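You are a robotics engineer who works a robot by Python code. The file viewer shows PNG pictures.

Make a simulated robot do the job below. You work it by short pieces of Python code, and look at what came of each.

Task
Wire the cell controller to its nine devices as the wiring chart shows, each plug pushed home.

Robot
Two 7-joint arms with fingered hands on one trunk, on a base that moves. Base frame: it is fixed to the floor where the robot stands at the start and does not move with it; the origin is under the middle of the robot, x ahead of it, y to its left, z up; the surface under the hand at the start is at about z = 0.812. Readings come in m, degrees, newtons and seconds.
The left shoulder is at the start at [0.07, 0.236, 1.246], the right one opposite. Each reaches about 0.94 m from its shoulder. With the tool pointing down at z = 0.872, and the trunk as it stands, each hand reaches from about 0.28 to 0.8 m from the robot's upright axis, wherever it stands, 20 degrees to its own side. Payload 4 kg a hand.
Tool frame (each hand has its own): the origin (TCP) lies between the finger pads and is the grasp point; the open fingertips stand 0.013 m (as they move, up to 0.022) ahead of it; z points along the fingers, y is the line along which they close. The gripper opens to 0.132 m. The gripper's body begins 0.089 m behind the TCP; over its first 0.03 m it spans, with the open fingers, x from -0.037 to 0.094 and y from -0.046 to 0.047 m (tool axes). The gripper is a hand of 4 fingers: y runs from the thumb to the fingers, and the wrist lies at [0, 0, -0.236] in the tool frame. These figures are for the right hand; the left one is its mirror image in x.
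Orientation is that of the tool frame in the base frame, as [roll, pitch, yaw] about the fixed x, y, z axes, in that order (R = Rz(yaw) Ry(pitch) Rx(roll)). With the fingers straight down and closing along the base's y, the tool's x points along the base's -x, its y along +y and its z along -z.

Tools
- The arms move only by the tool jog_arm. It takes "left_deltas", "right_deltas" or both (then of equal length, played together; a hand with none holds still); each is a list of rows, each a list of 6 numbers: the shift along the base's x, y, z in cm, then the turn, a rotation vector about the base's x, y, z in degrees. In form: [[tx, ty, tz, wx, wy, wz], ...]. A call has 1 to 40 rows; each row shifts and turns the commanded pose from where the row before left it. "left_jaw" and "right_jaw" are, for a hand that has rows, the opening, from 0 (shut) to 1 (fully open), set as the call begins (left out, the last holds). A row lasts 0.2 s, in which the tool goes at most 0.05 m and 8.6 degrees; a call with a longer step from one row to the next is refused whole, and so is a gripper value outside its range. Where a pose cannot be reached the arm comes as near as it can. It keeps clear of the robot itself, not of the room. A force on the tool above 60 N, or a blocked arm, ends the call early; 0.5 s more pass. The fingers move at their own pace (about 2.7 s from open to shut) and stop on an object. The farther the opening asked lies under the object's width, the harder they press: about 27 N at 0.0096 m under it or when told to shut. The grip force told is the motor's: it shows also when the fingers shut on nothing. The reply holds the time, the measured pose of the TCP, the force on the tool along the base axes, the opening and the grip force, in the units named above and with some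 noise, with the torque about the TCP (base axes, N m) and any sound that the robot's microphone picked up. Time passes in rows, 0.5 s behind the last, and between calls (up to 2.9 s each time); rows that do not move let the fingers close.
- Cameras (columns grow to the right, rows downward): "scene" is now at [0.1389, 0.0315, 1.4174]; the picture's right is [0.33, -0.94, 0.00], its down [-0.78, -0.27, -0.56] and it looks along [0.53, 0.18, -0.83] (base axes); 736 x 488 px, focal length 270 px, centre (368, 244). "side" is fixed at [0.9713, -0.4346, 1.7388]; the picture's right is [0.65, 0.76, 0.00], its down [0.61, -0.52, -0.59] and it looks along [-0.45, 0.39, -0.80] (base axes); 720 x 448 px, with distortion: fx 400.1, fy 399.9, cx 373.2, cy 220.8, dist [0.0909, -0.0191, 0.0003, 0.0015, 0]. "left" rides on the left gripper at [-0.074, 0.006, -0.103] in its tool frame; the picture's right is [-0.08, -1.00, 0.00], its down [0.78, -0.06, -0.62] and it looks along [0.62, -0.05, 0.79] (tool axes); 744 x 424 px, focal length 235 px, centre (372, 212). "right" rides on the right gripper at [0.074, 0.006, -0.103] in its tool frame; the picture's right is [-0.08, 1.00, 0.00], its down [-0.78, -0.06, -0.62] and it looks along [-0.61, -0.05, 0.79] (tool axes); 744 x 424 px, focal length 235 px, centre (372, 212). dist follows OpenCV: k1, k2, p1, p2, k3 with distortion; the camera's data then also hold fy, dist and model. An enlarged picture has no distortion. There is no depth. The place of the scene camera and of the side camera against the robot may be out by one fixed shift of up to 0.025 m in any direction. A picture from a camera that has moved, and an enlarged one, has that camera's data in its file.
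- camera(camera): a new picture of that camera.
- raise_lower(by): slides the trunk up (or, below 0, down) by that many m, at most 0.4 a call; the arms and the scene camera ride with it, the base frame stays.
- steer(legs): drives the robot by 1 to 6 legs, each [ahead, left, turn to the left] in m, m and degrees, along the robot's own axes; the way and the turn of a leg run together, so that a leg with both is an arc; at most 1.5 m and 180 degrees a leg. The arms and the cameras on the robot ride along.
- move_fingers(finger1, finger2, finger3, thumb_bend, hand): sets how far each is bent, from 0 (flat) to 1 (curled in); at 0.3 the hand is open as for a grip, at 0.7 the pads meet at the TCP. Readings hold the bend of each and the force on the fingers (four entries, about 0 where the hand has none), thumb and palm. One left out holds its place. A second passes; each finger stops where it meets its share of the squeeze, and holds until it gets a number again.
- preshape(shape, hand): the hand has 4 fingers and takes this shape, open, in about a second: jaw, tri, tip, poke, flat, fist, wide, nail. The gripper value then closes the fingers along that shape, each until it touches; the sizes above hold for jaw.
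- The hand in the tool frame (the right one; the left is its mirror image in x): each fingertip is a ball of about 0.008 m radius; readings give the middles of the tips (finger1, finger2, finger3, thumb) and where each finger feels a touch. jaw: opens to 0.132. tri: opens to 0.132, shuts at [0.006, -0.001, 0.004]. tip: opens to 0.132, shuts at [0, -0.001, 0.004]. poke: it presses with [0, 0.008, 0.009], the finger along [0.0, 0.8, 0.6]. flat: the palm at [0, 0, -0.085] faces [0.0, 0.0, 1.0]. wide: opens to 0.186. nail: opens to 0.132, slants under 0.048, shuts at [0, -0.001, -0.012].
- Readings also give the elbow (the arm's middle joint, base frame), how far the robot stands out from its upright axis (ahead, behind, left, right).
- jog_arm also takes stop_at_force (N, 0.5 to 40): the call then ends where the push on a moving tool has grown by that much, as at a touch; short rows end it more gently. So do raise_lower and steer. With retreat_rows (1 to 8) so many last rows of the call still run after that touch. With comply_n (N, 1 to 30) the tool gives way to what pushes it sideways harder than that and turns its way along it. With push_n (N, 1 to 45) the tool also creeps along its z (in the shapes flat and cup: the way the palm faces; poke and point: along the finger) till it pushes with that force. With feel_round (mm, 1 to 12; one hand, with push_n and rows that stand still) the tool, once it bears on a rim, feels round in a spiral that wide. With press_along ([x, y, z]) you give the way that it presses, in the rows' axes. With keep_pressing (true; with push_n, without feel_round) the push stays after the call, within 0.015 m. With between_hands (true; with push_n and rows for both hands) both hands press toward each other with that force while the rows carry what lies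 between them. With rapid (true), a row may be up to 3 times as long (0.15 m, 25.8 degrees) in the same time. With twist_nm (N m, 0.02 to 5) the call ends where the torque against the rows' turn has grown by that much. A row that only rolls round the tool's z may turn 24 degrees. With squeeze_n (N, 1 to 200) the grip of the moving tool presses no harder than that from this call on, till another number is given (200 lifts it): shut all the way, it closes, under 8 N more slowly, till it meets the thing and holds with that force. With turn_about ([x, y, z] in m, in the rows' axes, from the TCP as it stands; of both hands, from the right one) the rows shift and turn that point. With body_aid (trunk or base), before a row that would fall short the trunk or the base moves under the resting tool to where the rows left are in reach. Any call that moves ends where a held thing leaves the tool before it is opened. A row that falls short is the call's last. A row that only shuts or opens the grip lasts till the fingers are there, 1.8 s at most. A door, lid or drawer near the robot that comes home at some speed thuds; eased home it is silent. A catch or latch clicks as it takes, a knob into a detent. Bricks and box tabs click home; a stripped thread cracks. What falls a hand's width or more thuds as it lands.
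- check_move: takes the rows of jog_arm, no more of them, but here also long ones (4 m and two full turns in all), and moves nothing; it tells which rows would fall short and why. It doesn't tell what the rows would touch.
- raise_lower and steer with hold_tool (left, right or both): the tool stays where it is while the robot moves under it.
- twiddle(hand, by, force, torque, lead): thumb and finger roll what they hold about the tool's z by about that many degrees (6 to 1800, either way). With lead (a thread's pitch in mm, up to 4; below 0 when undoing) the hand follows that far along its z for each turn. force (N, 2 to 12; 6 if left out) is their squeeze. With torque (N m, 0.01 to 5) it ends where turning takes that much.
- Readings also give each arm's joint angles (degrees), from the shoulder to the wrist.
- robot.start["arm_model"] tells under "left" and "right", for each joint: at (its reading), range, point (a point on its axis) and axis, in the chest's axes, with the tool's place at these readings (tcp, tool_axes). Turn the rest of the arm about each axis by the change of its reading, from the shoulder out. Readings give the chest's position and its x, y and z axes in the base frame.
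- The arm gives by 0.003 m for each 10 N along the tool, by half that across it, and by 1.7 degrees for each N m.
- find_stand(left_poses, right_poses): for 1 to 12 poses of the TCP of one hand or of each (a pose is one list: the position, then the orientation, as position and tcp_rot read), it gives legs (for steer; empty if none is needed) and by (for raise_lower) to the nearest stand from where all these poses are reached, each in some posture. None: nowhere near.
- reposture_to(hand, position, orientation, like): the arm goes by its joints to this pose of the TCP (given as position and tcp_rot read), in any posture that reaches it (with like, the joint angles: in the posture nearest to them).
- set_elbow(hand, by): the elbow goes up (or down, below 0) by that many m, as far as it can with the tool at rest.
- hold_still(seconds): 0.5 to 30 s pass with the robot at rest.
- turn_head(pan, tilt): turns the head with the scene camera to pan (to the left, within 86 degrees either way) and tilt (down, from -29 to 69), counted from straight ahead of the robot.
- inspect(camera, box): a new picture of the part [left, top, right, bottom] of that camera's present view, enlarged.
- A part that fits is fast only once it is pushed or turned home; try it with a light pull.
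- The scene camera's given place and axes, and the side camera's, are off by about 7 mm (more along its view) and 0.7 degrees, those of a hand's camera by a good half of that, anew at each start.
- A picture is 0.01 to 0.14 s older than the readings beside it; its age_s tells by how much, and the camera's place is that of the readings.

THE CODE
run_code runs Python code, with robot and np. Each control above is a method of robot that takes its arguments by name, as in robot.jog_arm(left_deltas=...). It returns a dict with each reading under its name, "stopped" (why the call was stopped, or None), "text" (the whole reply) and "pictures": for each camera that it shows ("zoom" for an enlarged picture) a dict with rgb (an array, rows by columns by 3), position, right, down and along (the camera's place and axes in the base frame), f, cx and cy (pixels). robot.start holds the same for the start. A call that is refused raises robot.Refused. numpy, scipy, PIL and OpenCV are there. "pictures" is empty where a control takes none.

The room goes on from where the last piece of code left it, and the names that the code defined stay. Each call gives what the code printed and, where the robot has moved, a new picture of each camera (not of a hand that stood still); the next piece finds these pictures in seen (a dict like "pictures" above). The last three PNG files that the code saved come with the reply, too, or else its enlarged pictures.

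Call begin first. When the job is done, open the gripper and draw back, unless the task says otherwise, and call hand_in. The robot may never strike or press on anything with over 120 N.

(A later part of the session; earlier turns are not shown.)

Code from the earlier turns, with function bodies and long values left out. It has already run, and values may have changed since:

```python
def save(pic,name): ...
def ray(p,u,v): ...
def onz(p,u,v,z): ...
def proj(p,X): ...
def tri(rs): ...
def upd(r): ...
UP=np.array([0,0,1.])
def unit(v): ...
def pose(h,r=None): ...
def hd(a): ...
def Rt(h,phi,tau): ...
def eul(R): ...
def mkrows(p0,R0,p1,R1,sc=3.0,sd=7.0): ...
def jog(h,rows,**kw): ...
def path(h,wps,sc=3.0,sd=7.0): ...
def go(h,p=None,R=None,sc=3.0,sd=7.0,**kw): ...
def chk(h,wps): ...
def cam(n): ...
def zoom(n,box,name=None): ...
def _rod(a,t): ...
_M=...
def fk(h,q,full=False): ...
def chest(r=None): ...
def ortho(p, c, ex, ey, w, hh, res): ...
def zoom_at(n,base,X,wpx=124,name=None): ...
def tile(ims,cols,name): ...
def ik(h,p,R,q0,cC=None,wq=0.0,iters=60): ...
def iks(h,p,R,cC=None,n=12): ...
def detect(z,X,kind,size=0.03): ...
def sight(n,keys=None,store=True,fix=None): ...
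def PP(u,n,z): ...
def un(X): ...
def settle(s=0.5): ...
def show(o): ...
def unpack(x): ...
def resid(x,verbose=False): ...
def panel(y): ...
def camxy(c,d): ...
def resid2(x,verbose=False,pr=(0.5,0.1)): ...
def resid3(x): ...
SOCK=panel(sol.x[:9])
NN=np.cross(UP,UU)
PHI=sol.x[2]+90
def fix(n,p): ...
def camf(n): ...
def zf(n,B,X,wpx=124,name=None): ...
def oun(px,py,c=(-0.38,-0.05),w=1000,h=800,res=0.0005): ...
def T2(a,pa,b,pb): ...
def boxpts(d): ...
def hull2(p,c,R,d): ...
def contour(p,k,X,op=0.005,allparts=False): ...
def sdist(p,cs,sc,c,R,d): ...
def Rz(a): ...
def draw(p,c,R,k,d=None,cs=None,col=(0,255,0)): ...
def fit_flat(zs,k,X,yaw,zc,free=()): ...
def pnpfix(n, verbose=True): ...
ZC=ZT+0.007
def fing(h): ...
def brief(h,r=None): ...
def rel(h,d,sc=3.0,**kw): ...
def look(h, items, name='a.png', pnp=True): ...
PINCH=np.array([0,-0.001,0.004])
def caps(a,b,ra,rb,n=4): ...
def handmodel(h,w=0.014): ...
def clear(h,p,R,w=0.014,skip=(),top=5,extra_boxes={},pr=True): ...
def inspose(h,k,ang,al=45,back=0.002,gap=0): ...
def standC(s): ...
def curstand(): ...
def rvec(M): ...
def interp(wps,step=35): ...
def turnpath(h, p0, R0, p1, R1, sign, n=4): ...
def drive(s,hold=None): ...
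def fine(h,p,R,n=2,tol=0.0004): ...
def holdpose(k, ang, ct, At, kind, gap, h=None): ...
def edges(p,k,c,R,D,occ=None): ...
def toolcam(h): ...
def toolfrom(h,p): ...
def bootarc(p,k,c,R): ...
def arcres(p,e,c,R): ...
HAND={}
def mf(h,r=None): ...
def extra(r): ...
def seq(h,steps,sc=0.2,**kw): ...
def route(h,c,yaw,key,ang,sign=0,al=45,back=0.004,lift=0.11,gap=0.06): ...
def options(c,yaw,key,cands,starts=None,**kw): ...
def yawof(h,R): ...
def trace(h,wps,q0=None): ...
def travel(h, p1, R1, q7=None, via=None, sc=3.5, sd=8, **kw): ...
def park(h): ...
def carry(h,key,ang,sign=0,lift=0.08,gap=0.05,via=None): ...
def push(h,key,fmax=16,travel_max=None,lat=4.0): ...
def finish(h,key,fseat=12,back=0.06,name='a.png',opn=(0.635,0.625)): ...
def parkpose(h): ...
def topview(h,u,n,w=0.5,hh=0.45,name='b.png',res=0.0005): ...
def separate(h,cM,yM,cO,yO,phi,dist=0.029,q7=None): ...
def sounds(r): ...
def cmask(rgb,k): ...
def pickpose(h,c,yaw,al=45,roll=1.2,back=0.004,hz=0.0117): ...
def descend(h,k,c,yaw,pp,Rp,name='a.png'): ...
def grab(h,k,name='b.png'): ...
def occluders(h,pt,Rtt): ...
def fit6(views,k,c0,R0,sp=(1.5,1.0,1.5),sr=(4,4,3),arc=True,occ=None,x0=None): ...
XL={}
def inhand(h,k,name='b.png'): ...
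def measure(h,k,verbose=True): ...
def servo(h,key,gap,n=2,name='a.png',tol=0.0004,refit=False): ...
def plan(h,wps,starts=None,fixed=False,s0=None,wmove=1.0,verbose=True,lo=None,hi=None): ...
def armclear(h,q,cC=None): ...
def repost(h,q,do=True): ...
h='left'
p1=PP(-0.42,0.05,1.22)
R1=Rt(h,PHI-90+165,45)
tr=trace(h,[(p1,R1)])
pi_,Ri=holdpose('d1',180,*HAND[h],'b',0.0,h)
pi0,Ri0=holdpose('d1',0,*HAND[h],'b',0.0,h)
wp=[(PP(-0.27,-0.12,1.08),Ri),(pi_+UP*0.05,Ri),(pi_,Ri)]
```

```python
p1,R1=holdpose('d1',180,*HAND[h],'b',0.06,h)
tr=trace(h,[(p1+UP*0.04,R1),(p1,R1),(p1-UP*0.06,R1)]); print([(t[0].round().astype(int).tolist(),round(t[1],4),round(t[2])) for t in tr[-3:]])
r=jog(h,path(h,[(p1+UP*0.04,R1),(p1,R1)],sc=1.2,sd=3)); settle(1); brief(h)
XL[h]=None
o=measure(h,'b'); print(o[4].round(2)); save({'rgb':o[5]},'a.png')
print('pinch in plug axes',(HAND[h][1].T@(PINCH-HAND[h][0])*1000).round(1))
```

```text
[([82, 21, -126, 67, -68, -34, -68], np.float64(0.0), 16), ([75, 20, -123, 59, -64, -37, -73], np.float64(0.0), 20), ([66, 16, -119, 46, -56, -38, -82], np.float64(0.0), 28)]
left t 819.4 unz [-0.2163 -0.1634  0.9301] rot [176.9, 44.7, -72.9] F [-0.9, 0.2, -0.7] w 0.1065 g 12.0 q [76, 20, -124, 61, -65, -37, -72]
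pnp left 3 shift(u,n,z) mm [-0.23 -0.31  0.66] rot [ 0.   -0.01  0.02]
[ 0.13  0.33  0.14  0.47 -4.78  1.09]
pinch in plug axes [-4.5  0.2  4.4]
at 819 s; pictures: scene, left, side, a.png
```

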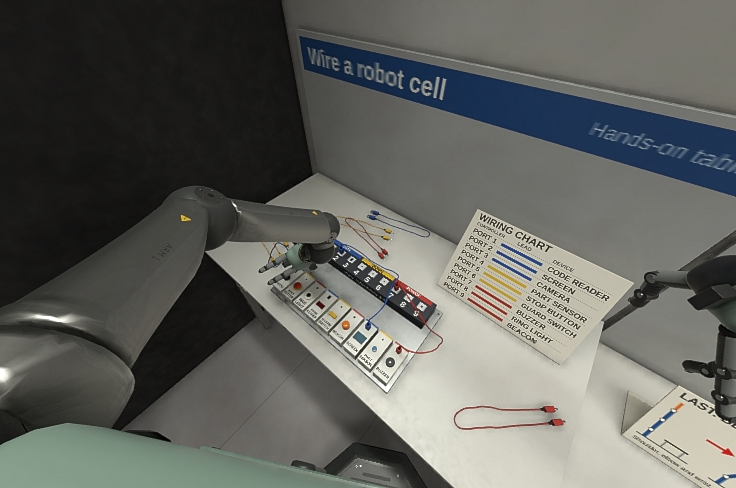

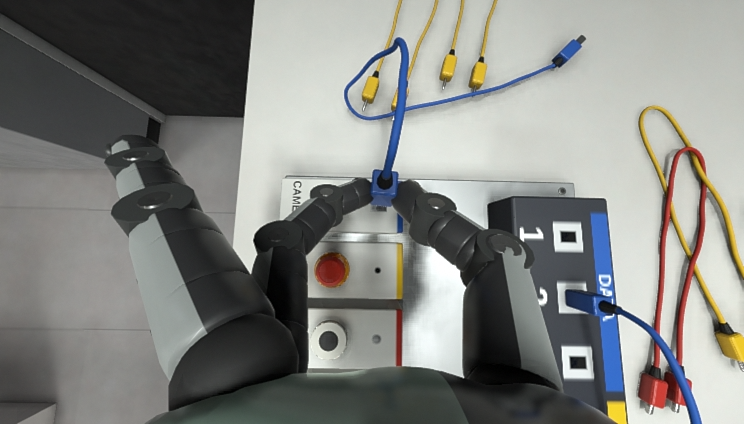

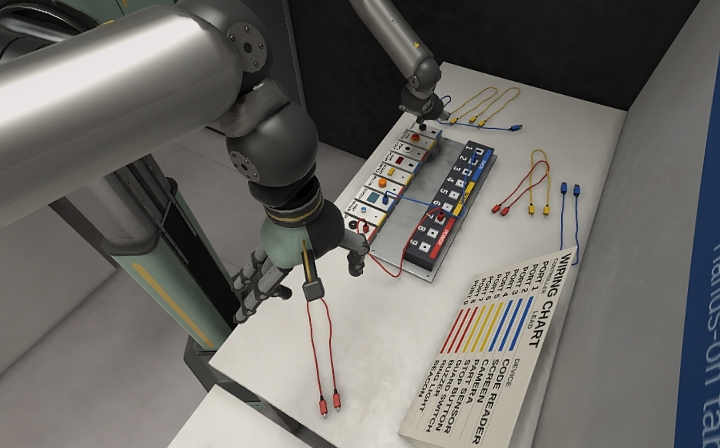

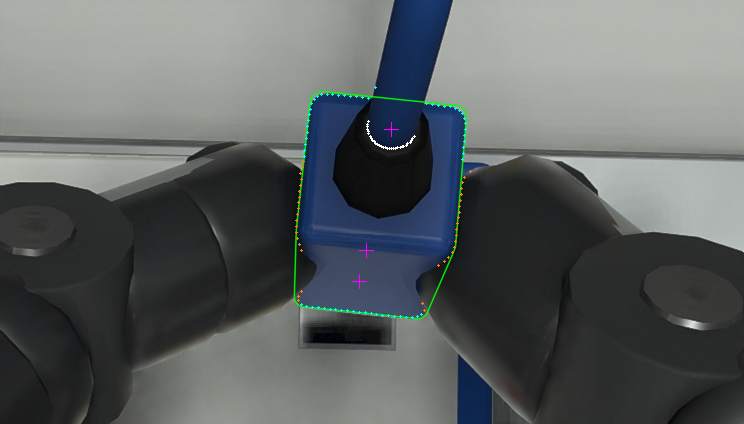

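```python
e=servo(h,'d1',0.016,n=2)
o=measure(h,'b'); print(o[4].round(2))
e=servo(h,'d1',0.004,n=3); brief(h)
p,R=pose(h); clear(h,p-UP*0.017,R,0.014,skip=('dev1',))
Bs=camf('side'); zf('side',Bs,SOCK['d1']+UP*0.015,70,'b.png')
```

```text
pnp left 3 shift(u,n,z) mm [-0.21 -0.29  0.64] rot [ 0.01 -0.    0.02]
pts 3 fit [0. 0. 0. 0. 0. 0.] tip err mm [ 3.23 -0.91 47.94] tilt u,n [4.9 0.4] twist -4.8
pts 2 fit [0. 0. 0. 0. 0. 0.] tip err mm [ 0.42  0.12 15.56] tilt u,n [-0.  0.] twist 0.0
pts 2 fit [0. 0. 0. 0. 0. 0.] tip err mm [-0.19 -0.03 15.63] tilt u,n [-0.  0.] twist 0.0
pnp left 2 shift(u,n,z) mm [0.45 0.4  0.52] rot [-0.01 -0.02  0.04]
[ 0.14  0.38  0.12  0.55 -4.92  1.44]
pnp left 2 shift(u,n,z) mm [0.39 0.38 0.53] rot [-0.01 -0.02  0.05]
pts 2 fit [0. 0. 0. 0. 0. 0.] tip err mm [-0.2   0.15 15.63] tilt u,n [0.1 0.4] twist -0.1
pts 2 fit [0. 0. 0. 0. 0. 0.] tip err mm [0.35 0.69 3.61] tilt u,n [-0.   0.4] twist -0.1
pts 2 fit [0. 0. 0. 0. 0. 0.] tip err mm [-0.61 -0.37  4.62] tilt u,n [-0.1 -0.1] twist 0.3
pts 2 fit [0. 0. 0. 0. 0. 0.] tip err mm [ 0.33 -0.33  4.  ] tilt u,n [ 0.4 -0.1] twist -0.2
left t 827.1 unz [-0.2154 -0.1612  0.8853] rot [175.2, 49.4, -69.6] F [-0.4, 0.1, -0.7] w 0.1065 g 12.6 q [67, 10, -124, 40, -63, -36, -74]
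clear: feat1/ftip 3.4, feat1/fing 8.1, dev2/outer 12.1, feat2/outer 16.8, feat2/fing 17.6
at 827 s; pictures: scene, left, side, a.png, b.png
```

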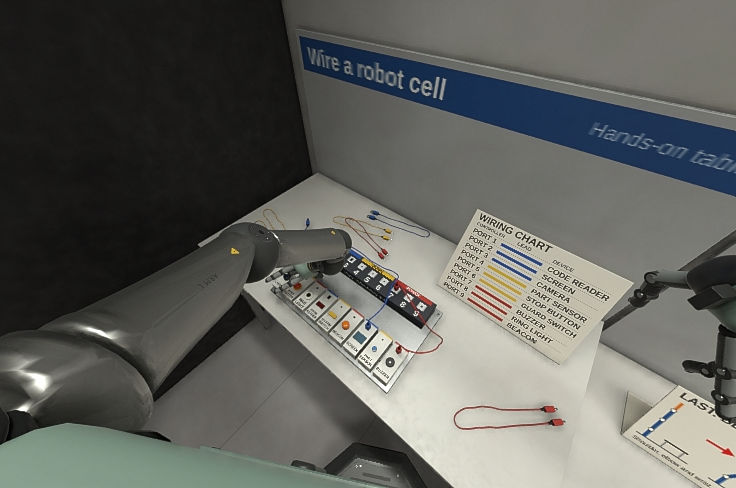

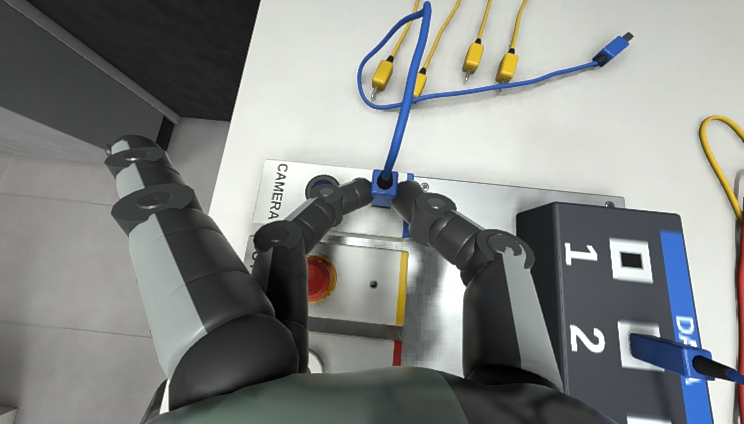

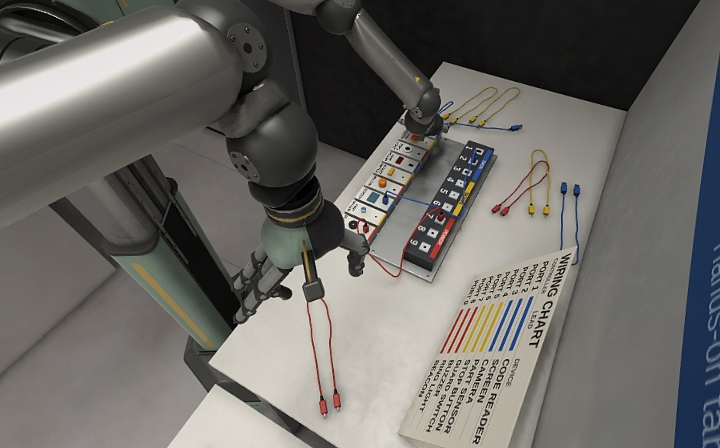

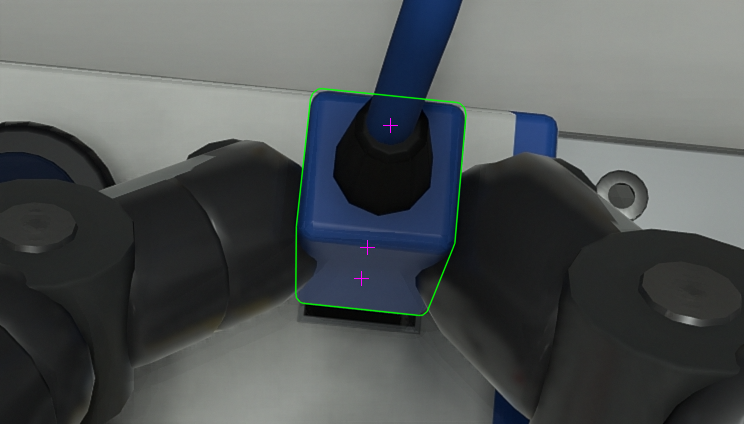

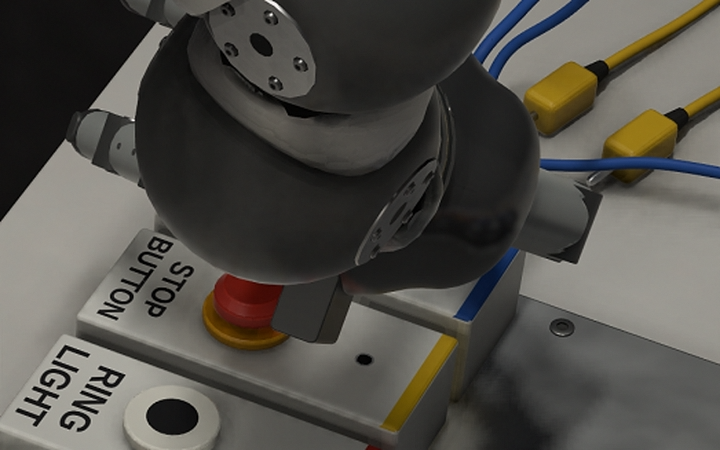

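```python
ok=push(h,'d1'); print(ok); brief(h)
```

```text
>> heard: snap
2.0/1.8:(0.2,-0.2,-0.1) 4.0/4.3:(0.1,0.2,-0.1) 6.0/7.1:(0.1,0.2,0.3) 8.0/6.5:(0.3,-0.5,1.4) 10.0/8.6:(0.5,0.1,3.3) 11.4/11.1:(0.2,0.3,2.7) 12.8/11.1:(0.4,0.5,3.4) 14.2/11.6:(0.6,0.7,5.0) 15.6/13.3:(1.0,0.6,6.7) 17.0/13.3:(1.2,0.2,8.4) 18.4/13.6:(1.6,0.2,9.8) 19.8/13.5:(1.8,-0.5,11.6) 21.2/17.8:(1.2,0.0,8.4)
fingers w 0.1061 g 13.6 [[-0.0228, 0.1048, -0.013], [0.0002, 0.0116, 0.005], [0.023, 0.1031, -0.0131], [0.0002, -0.0139, 0.0028]] [0.0, 0.68, 0.0, 0.66] [0.1, 14.0, 0.1, 0.0, 13.9, 0.1]
True
left t 842.5 unz [-0.2164 -0.1602  0.8675] rot [175.1, 49.9, -69.6] F [0.6, -0.8, 8.5] w 0.1061 g 13.6 q [64, 6, -125, 31, -60, -34, -77]
at 843 s; pictures: scene, left, side
```

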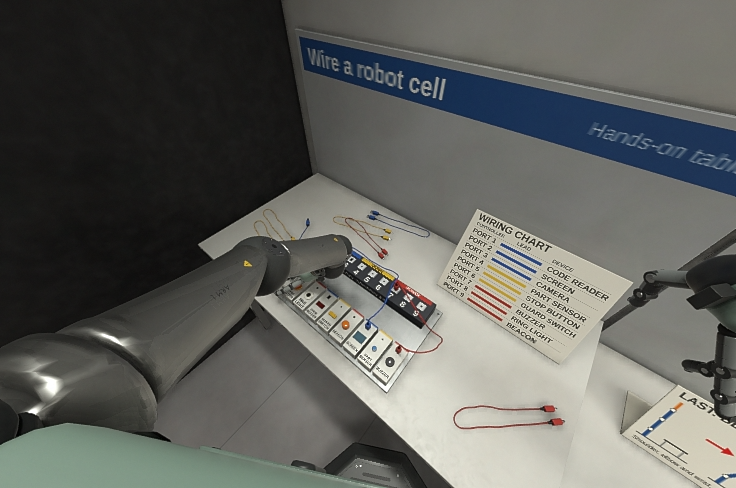

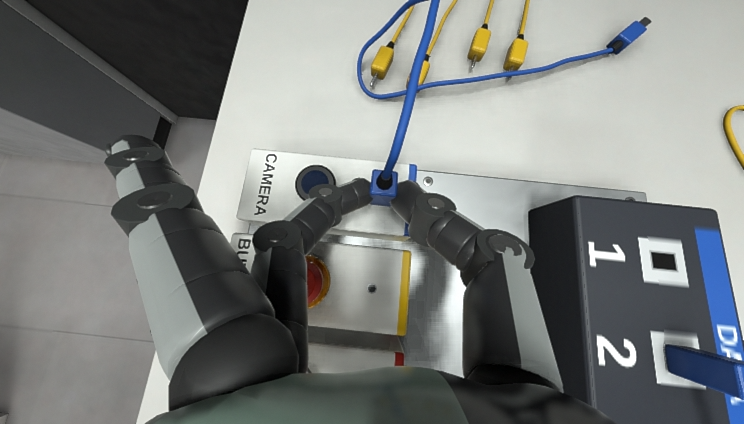

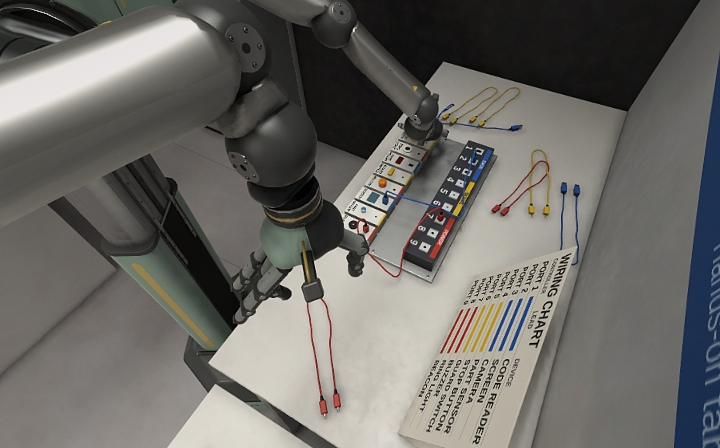

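```python
finish(h,'d1',opn=(0.648,0.625))
rel(h,UP*0.09); r=upd(robot.preshape(shape='tip',hand=h)); brief(h)
```

```text
Fz 8.8 9.7 11.6 13.8 | 9.8 5.8 3.7 1.2 -1.1 -4.7 | -2.0
[0.0, 0.0, 0.1, 0.0, 0.1, 0.1]
left t 861.6 unz [-0.1614 -0.1565  0.957 ] rot [175.1, 49.5, -69.8] F [-0.8, 0.0, -0.1] w 0.1152 g 0.0 q [75, 12, -118, 59, -82, -41, -58]
pnp left 2 shift(u,n,z) mm [ 0.08 -0.87  0.71] rot [-0.    0.01 -0.02]
pnp scene 10 shift(u,n,z) mm [-4.55 -2.07  0.08] rot [0.04 0.01 0.01]
left t 863.7 unz [-0.1619 -0.1561  1.0468] rot [174.9, 49.4, -69.7] F [0.4, 0.3, 0.7] w 0.0518 g 0.1 q [93, 11, -133, 76, -84, -24, -46]
at 864 s; pictures: scene, left, side, a.png
```

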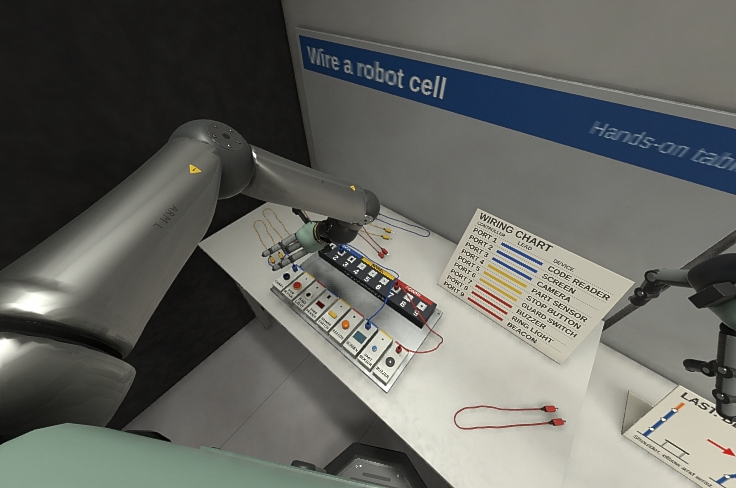

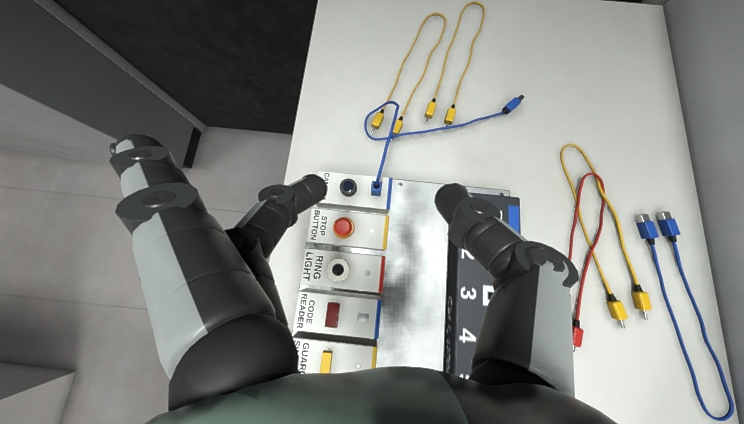

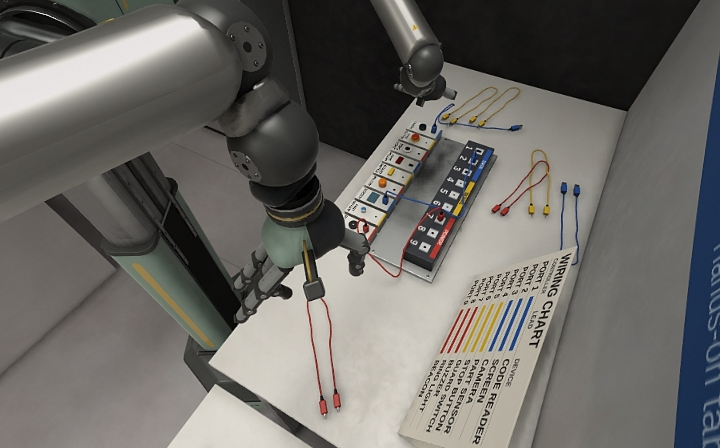

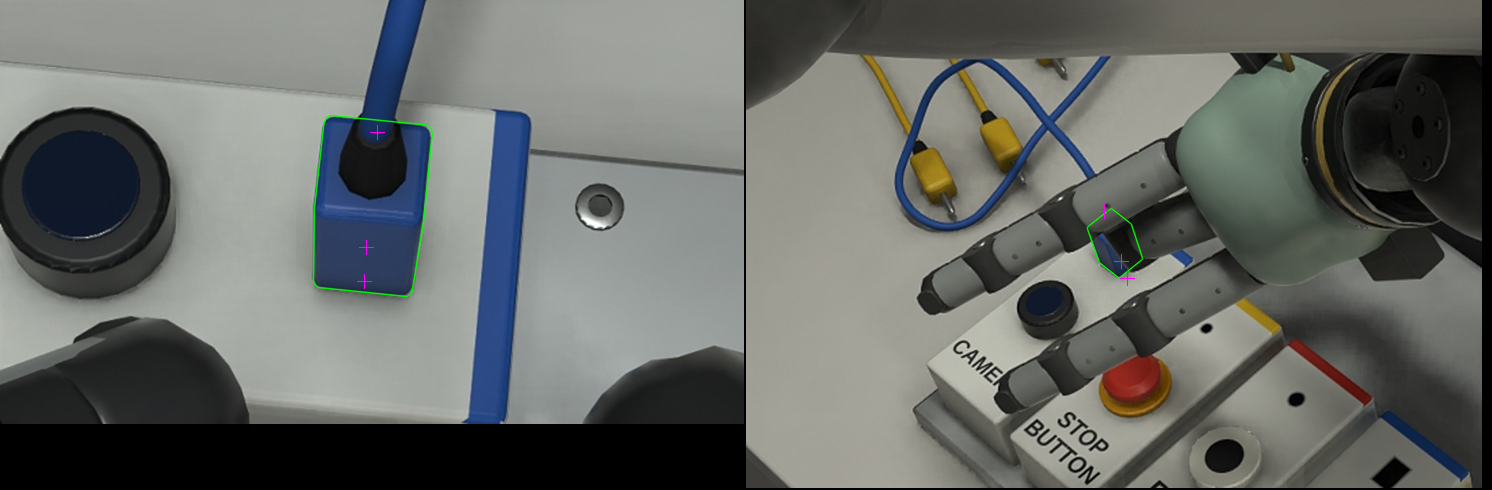

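```python
B=camf(h); X=onz(B,514,104,ZC); print(un(X))
o=look(h,[('b',X,PHI-90+135)],name='a.png')
topview(h,-0.38,0.02,0.5,0.5,'b.png')
```

```text
[-0.4202  0.0629  0.8073]
b [-0.4218  0.0635  0.8073] yaw 68.1 panel 136.8 err 0.38
at 865 s; pictures: a.png, b.png
```

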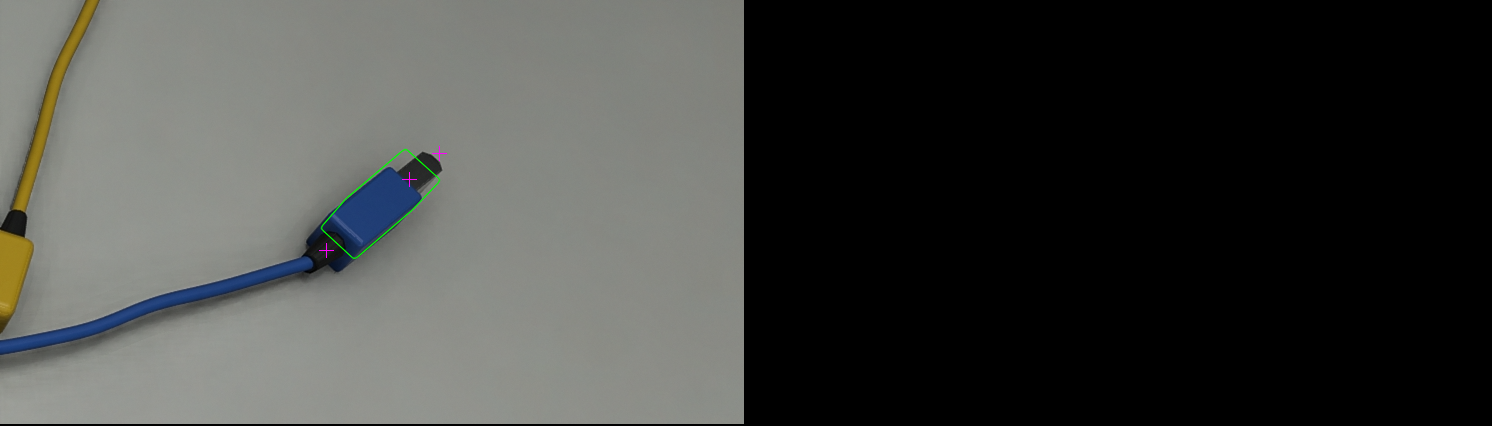

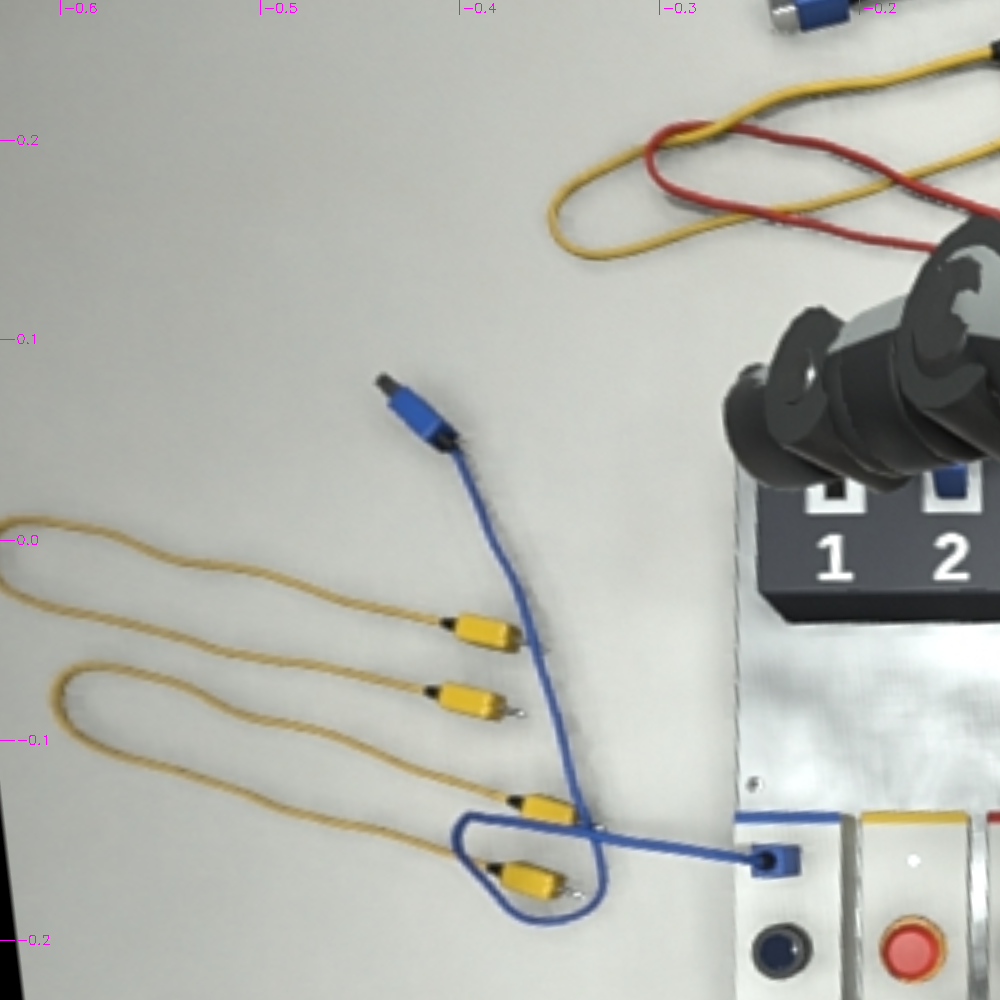

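```python
c=PP(-0.4185,0.0605,ZC); yaw=PHI-90+137
O=options(c,yaw,'p3',[('left',90,1),('left',90,-1),('left',180,1),('left',180,-1)],wmove=0.4)
```

```text
== left 90 1
   pick plate/cam 39, ctrl/cam 56 | ins plug_p2/fing -1, plug_p2/ftip 0, ctrl/outer 3, tail_p2/fing 5
   cost 0.5 stand [ 0.06 -0.57 26.69  1.31] margin 31 [41, 8, -53, 54, 8, -57, -28] [78, 9, -114, 94, -30, -47, -141]
   cost 0.5 stand [ 0.07 -0.57 28.42  1.3 ] margin 30 [43, 8, -54, 53, 5, -56, -26] [80, 9, -115, 94, -30, -45, -142]
== left 90 -1
   pick plate/cam 39, ctrl/cam 56 | ins plug_p2/fing -1, plug_p2/ftip 0, ctrl/outer 3, tail_p2/fing 5
   cost 0.4 stand [ 0.12 -0.57 10.77  1.36] margin 32 [40, 35, -61, 61, -9, -51, 6] [1, 10, -23, 102, 4, -56, 103]
   cost 0.5 stand [ 0.14 -0.56  9.04  1.38] margin 33 [33, 35, -50, 58, -4, -47, -4] [-3, 11, -16, 103, -2, -52, 104]
== left 180 1
   pick plate/cam 39, ctrl/cam 56 | ins ctrl/ttip 8, ctrl/ftip 8, ctrl/fing 18, ctrl/thumb 19
   cost 3.2 stand [ 0.13 -0.62 -4.97  1.45] margin 10 [28, 28, -30, 33, 7, -32, -20] [42, 5, -51, 36, -7, -94, -137]
   cost 3.2 stand [ 0.13 -0.62 -4.91  1.45] margin 10 [28, 28, -30, 33, 7, -32, -19] [42, 4, -51, 36, -7, -94, -136]
== left 180 -1
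   pick plate/cam 39, ctrl/cam 56 | ins ctrl/ttip 8, ctrl/ftip 8, ctrl/fing 18, ctrl/thumb 19
   cost 7.3 stand [ 0.19 -0.64 -8.04  1.43] margin 7 [31, 36, -34, 28, -2, -28, -10] [41, 4, -47, 29, 59, -87, 159]
   cost 7.3 stand [ 0.19 -0.64 -8.04  1.43] margin 7 [31, 36, -34, 28, -2, -28, -10] [41, 4, -47, 29, 59, -87, 159]
at 865 s; pictures: none, as the robot has not moved
```

```python
drive([0.12,-0.57,11,1.4462]); brief(h)
pp,Rp=pickpose(h,c,yaw)
r=travel(h,pp+UP*0.22,Rp,q7=6,jaw=0.18); brief(h)
r=upd(robot.raise_lower(by=-0.08)); r=upd(robot.turn_head(pan=10,tilt=50)); brief(h); print(curstand())
go(h,pp+UP*0.11,Rp); settle(); brief(h)
B=camf(h); z=zf(h,B,c,124,'a.png')
```

```text
stand [ 0.1199 -0.5685 10.7797  1.4407]
left t 868.1 unz [-0.3131 -0.0136  1.0458] rot [175.0, 49.3, -88.8] F [0.3, 0.6, 0.1] w 0.1319 g 0.0 q [93, 11, -133, 76, -84, -24, -46]
left t 874.0 unz [-0.4111  0.0551  1.0344] rot [178.4, -44.6, 69.4] F [0.2, 0.4, 1.1] w 0.0246 g 0.2 q [79, 44, -103, 79, -48, -45, 62]
left t 876.6 unz [-0.4104  0.0564  0.9543] rot [178.5, -44.7, 69.5] F [0.4, 0.8, 0.1] w 0.0246 g 0.0 q [79, 44, -104, 79, -48, -45, 63]
[ 0.1208 -0.5698 10.8004  1.362 ]
left t 877.8 unz [-0.414   0.057   0.9243] rot [178.2, -45.1, 69.6] F [-0.2, 0.5, 0.0] w 0.0246 g 0.0 q [76, 43, -105, 76, -42, -45, 61]
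at 878 s; pictures: scene, right, left, side, a.png
```

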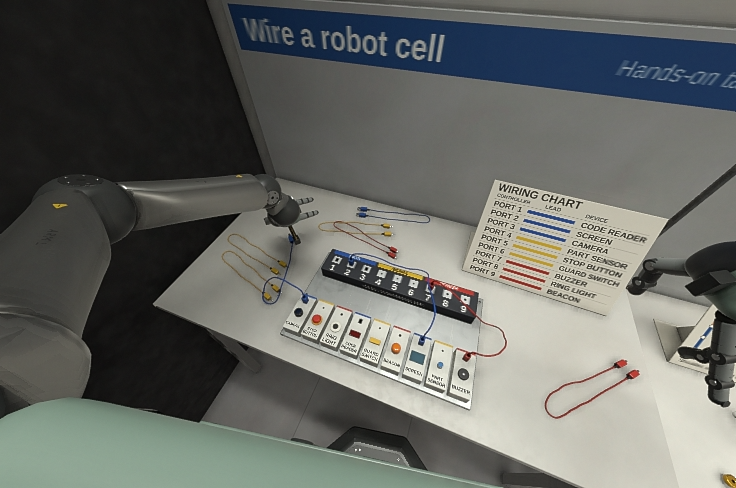

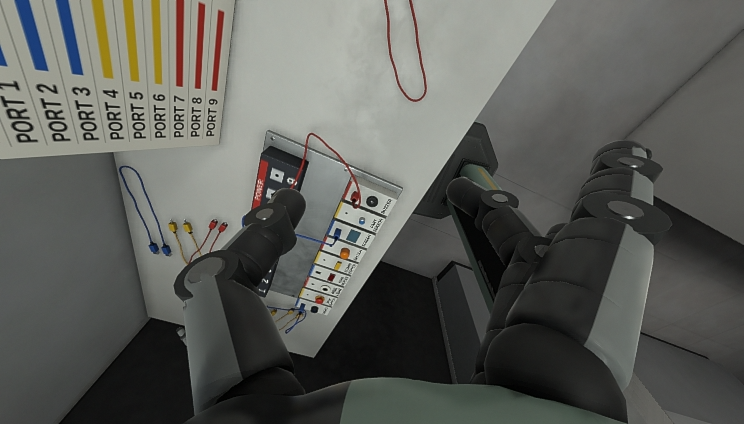

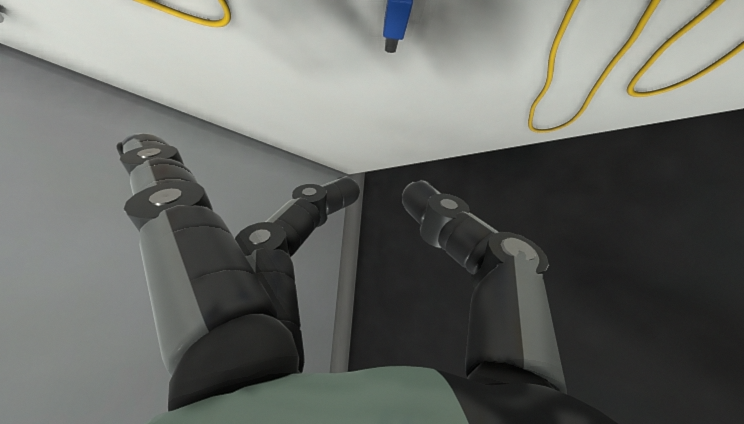

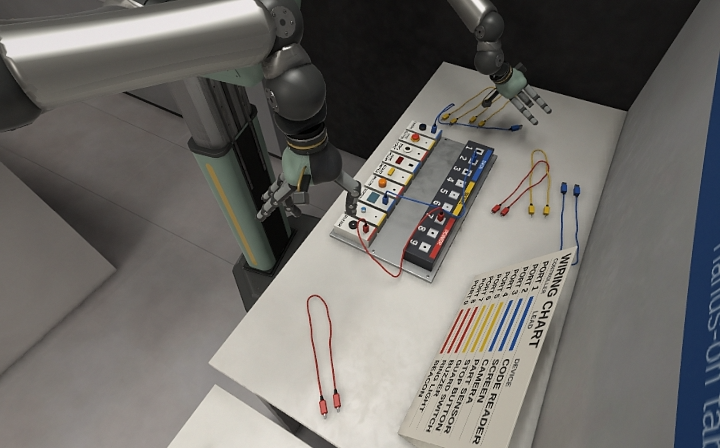

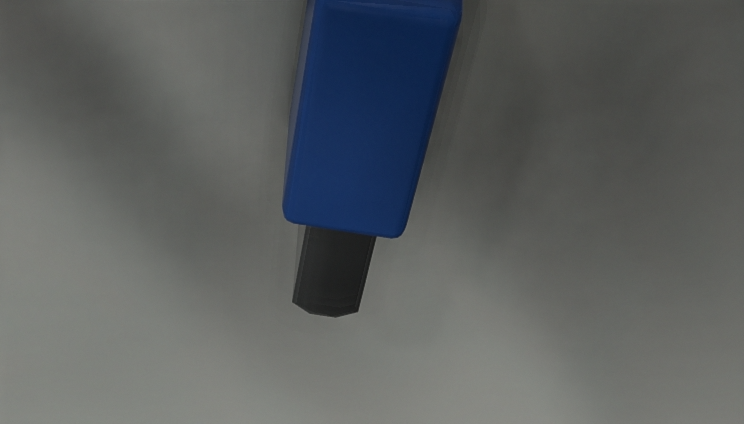

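```python
go(h,pp+UP*0.06,Rp,sc=1.5); settle()
o=look(h,[('b',c,yaw)],name='a.png',pnp=False)
```

```text
b [-0.4159  0.0574  0.8073] yaw 67.4 panel 136.0 err 0.19
at 880 s; pictures: scene, left, side, a.png
```

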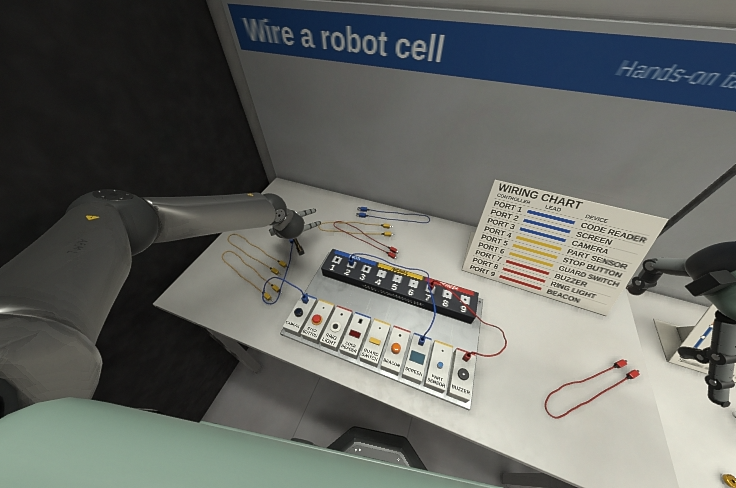

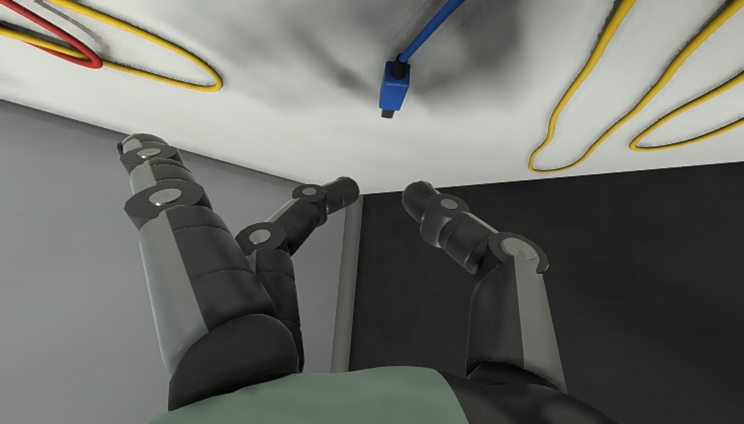

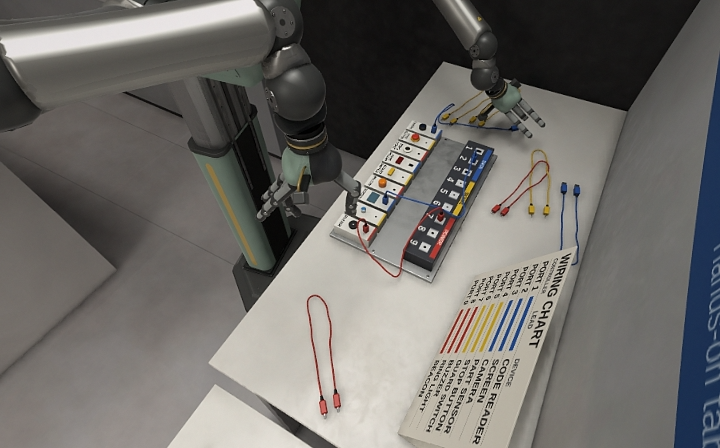

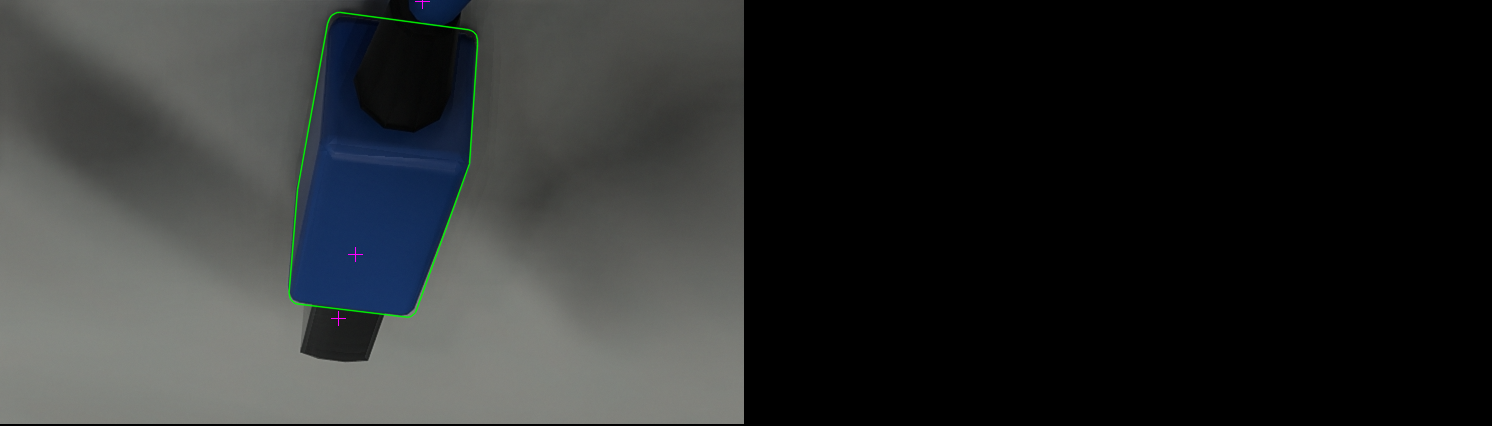

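```python
c,yaw=o[0]; pp,Rp=pickpose(h,c,yaw,back=0.005)
go(h,pp+UP*0.05,Rp,sc=1)
ok=descend(h,'b',c,yaw,pp,Rp); print(ok)
if ok: grab(h,'b'); brief(h)
```

```text
seen off [ 0.1 -0.1  0.2  0.2 -0.1  0.2] lateral fix -0.3 height 20.9
   >> stopped in row 14 (left hand): the force on the tool changed by as much as was asked; the commanded pose now lies on the row's line, as far along as the tool got
touch dz mm 0.9
F [ 0.5 -0.2  1.3] [0.0, 0.0, 0.0, 0.0, 2.3, 0.1] [None, None, None, [-0.0063, -0.0248, 0.0151]]
True
tip w 0.0096 g 11.9 [[-0.0228, 0.0771, 0.0037], [-0.0009, 0.0106, 0.0053], [0.0226, 0.0784, 0.004], [0.0006, -0.0148, 0.0032]] [0.27, 0.68, 0.26, 0.67] [0.0, 11.9, 0.1, 0.0, 12.0, 0.1]
tip w 0.0096 g 12.3 [[-0.0228, 0.0771, 0.0037], [-0.0009, 0.0106, 0.0053], [0.0226, 0.0784, 0.004], [0.0006, -0.0148, 0.0032]] [0.27, 0.68, 0.26, 0.67] [0.1, 11.8, 0.1, 0.1, 12.0, 0.0]
fingers w 0.1064 g 12.0 [[-0.0234, 0.1035, -0.0126], [-0.0009, 0.0106, 0.0053], [0.0237, 0.0993, -0.0098], [0.0006, -0.0148, 0.0032]] [0.0, 0.68, 0.03, 0.67] [0.0, 12.0, 0.0, 0.1, 12.0, 0.0]
fit [ 0.4 -0.4  0.7 -1.8  0.2  0.8] pinch in plug axes [-5.4 -0.1  4. ]
left t 894.7 unz [-0.4086  0.0525  0.8423] rot [178.2, -45.0, 68.6] F [-0.1, -0.7, 0.0] w 0.1064 g 12.0 q [69, 38, -109, 66, -30, -42, 56]
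at 895 s; pictures: scene, left, side, a.png, b.png
```

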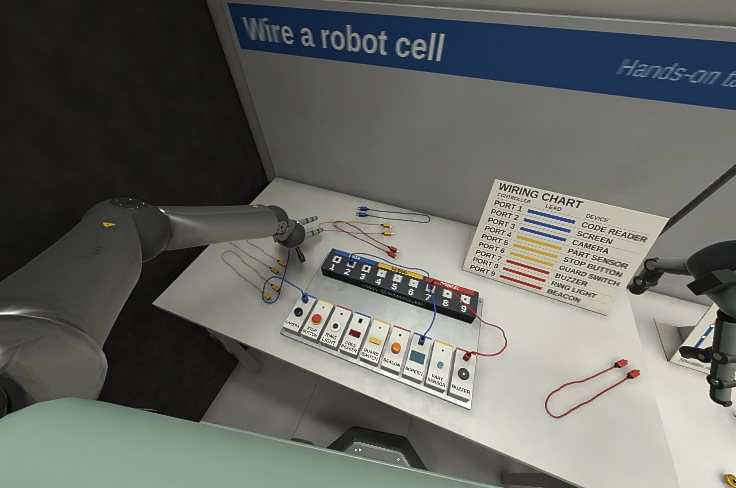

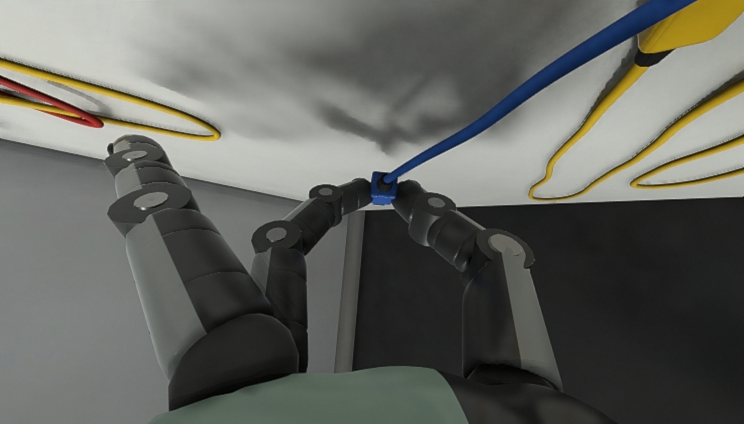

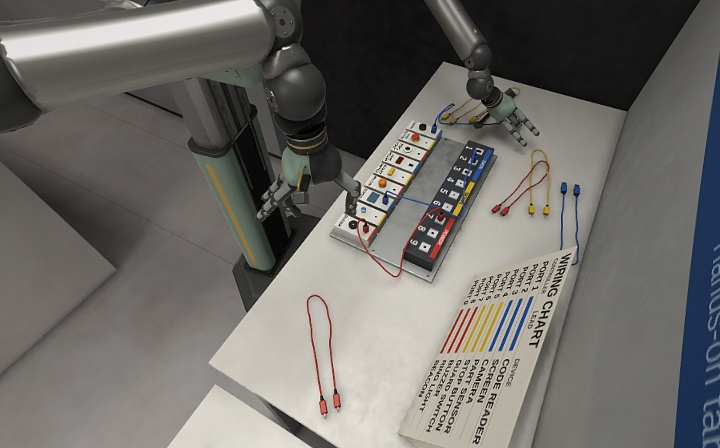

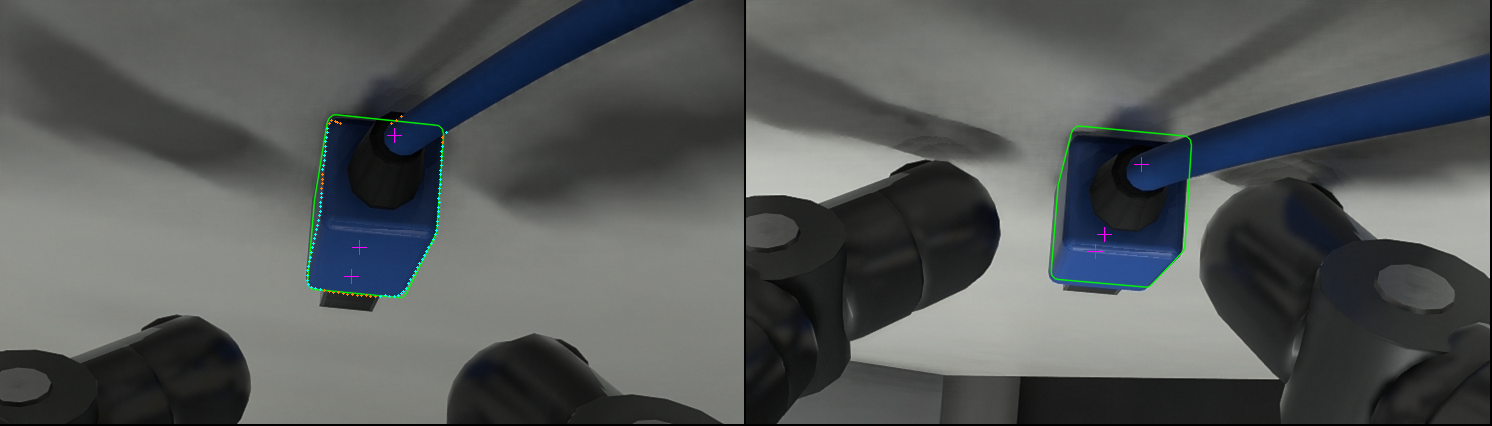

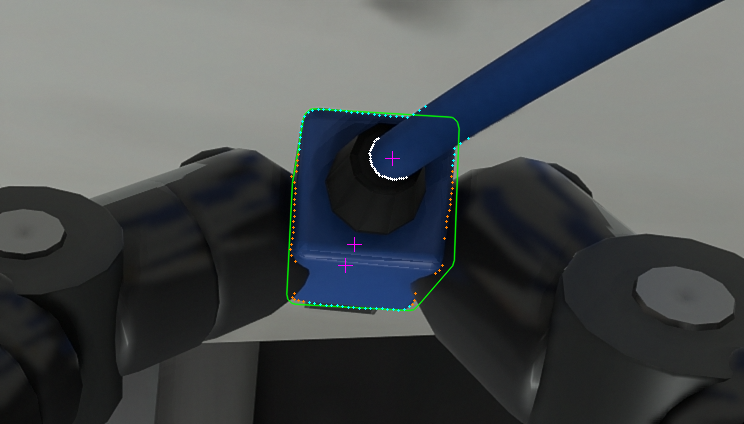

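```python
p0,R0=pose(h); p1,R1=holdpose('p3',90,*HAND[h],'b',0.0,h)
clear(h,p1,R1,0.014,skip=('p3',))
for sg in (1,-1):
    w=[(p0+UP*0.12,R0)]+turnpath(h,p0+UP*0.12,R0,PP(-0.16,-0.07,0.99),R1,sg,4)+[(p1+UP*0.04-NN*0.05,R1),(p1,R1)]
    tr=trace(h,w); print(sg,max(t[1] for t in tr),min(t[2] for t in tr),tr[-1][0].round())
zf('scene',camf('scene'),SOCK['p3']+UP*0.02,150,'a.png'); zf('side',camf('side'),SOCK['p3']+UP*0.02,130,'b.png')
```

```text
clear: plug_p2/fing 2.0, plug_p2/ftip 3.0, ctrl/outer 6.2, tail_p2/fing 7.1, tail_p2/ftip 8.1
1 7.341971289838091e-16 17.803226104107637 [  74.   36. -120.  103.  -12.  -51. -154.]
-1 3.0553816158258417e-14 0.42470389301638534 [ 14.  29. -44. 103.  -4. -56. 136.]
at 895 s; pictures: a.png, b.png
```

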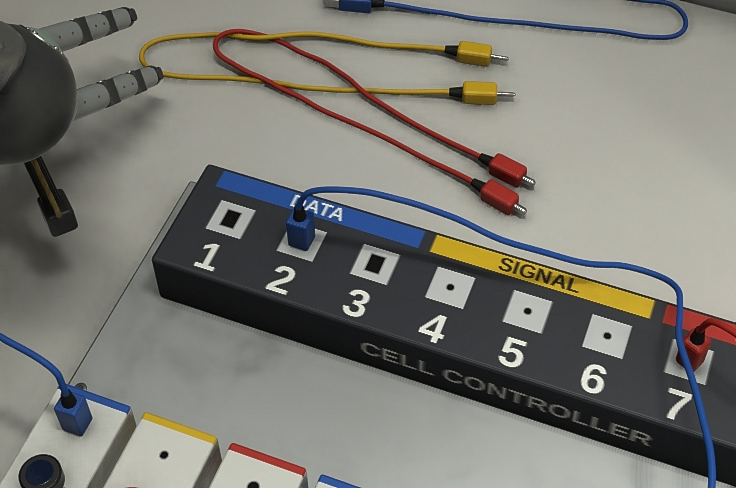

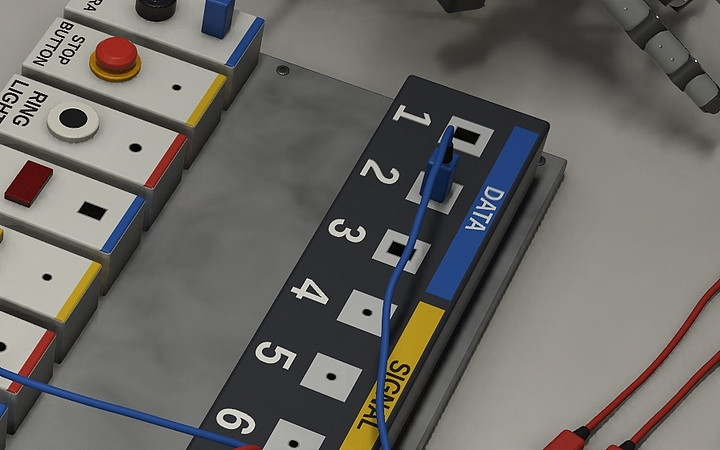

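```python
w=[(p0+UP*0.13,R0)]+turnpath(h,p0+UP*0.13,R0,PP(-0.22,-0.06,1.00),R1,1,4)
r=jog(h,path(h,w,sc=2,sd=6)); settle(1); brief(h); fing(h)
XL[h]=None
o=measure(h,'b'); print(o[4].round(2)); save({'rgb':o[5]},'a.png')
```

```text
left t 906.1 unz [-0.2202 -0.0584  1.0016] rot [178.8, 44.8, -160.2] F [0.1, -0.1, -0.3] w 0.1063 g 11.6 q [93, 62, -124, 123, -21, -42, -157]
fingers w 0.1063 g 11.6 [[-0.0234, 0.1035, -0.0126], [-0.0009, 0.0106, 0.0053], [0.0237, 0.0993, -0.0098], [0.0006, -0.0148, 0.0032]] [0.0, 0.68, 0.02, 0.67] [0.0, 11.9, 0.1, 0.0, 11.8, 0.0]
pnp left 9 shift(u,n,z) mm [ 0.25 -1.06 -1.16] rot [0.02 0.01 0.04]
[ 0.07 -0.54 -0.05  1.09  0.57 -0.84]
at 906 s; pictures: scene, left, side, a.png
```

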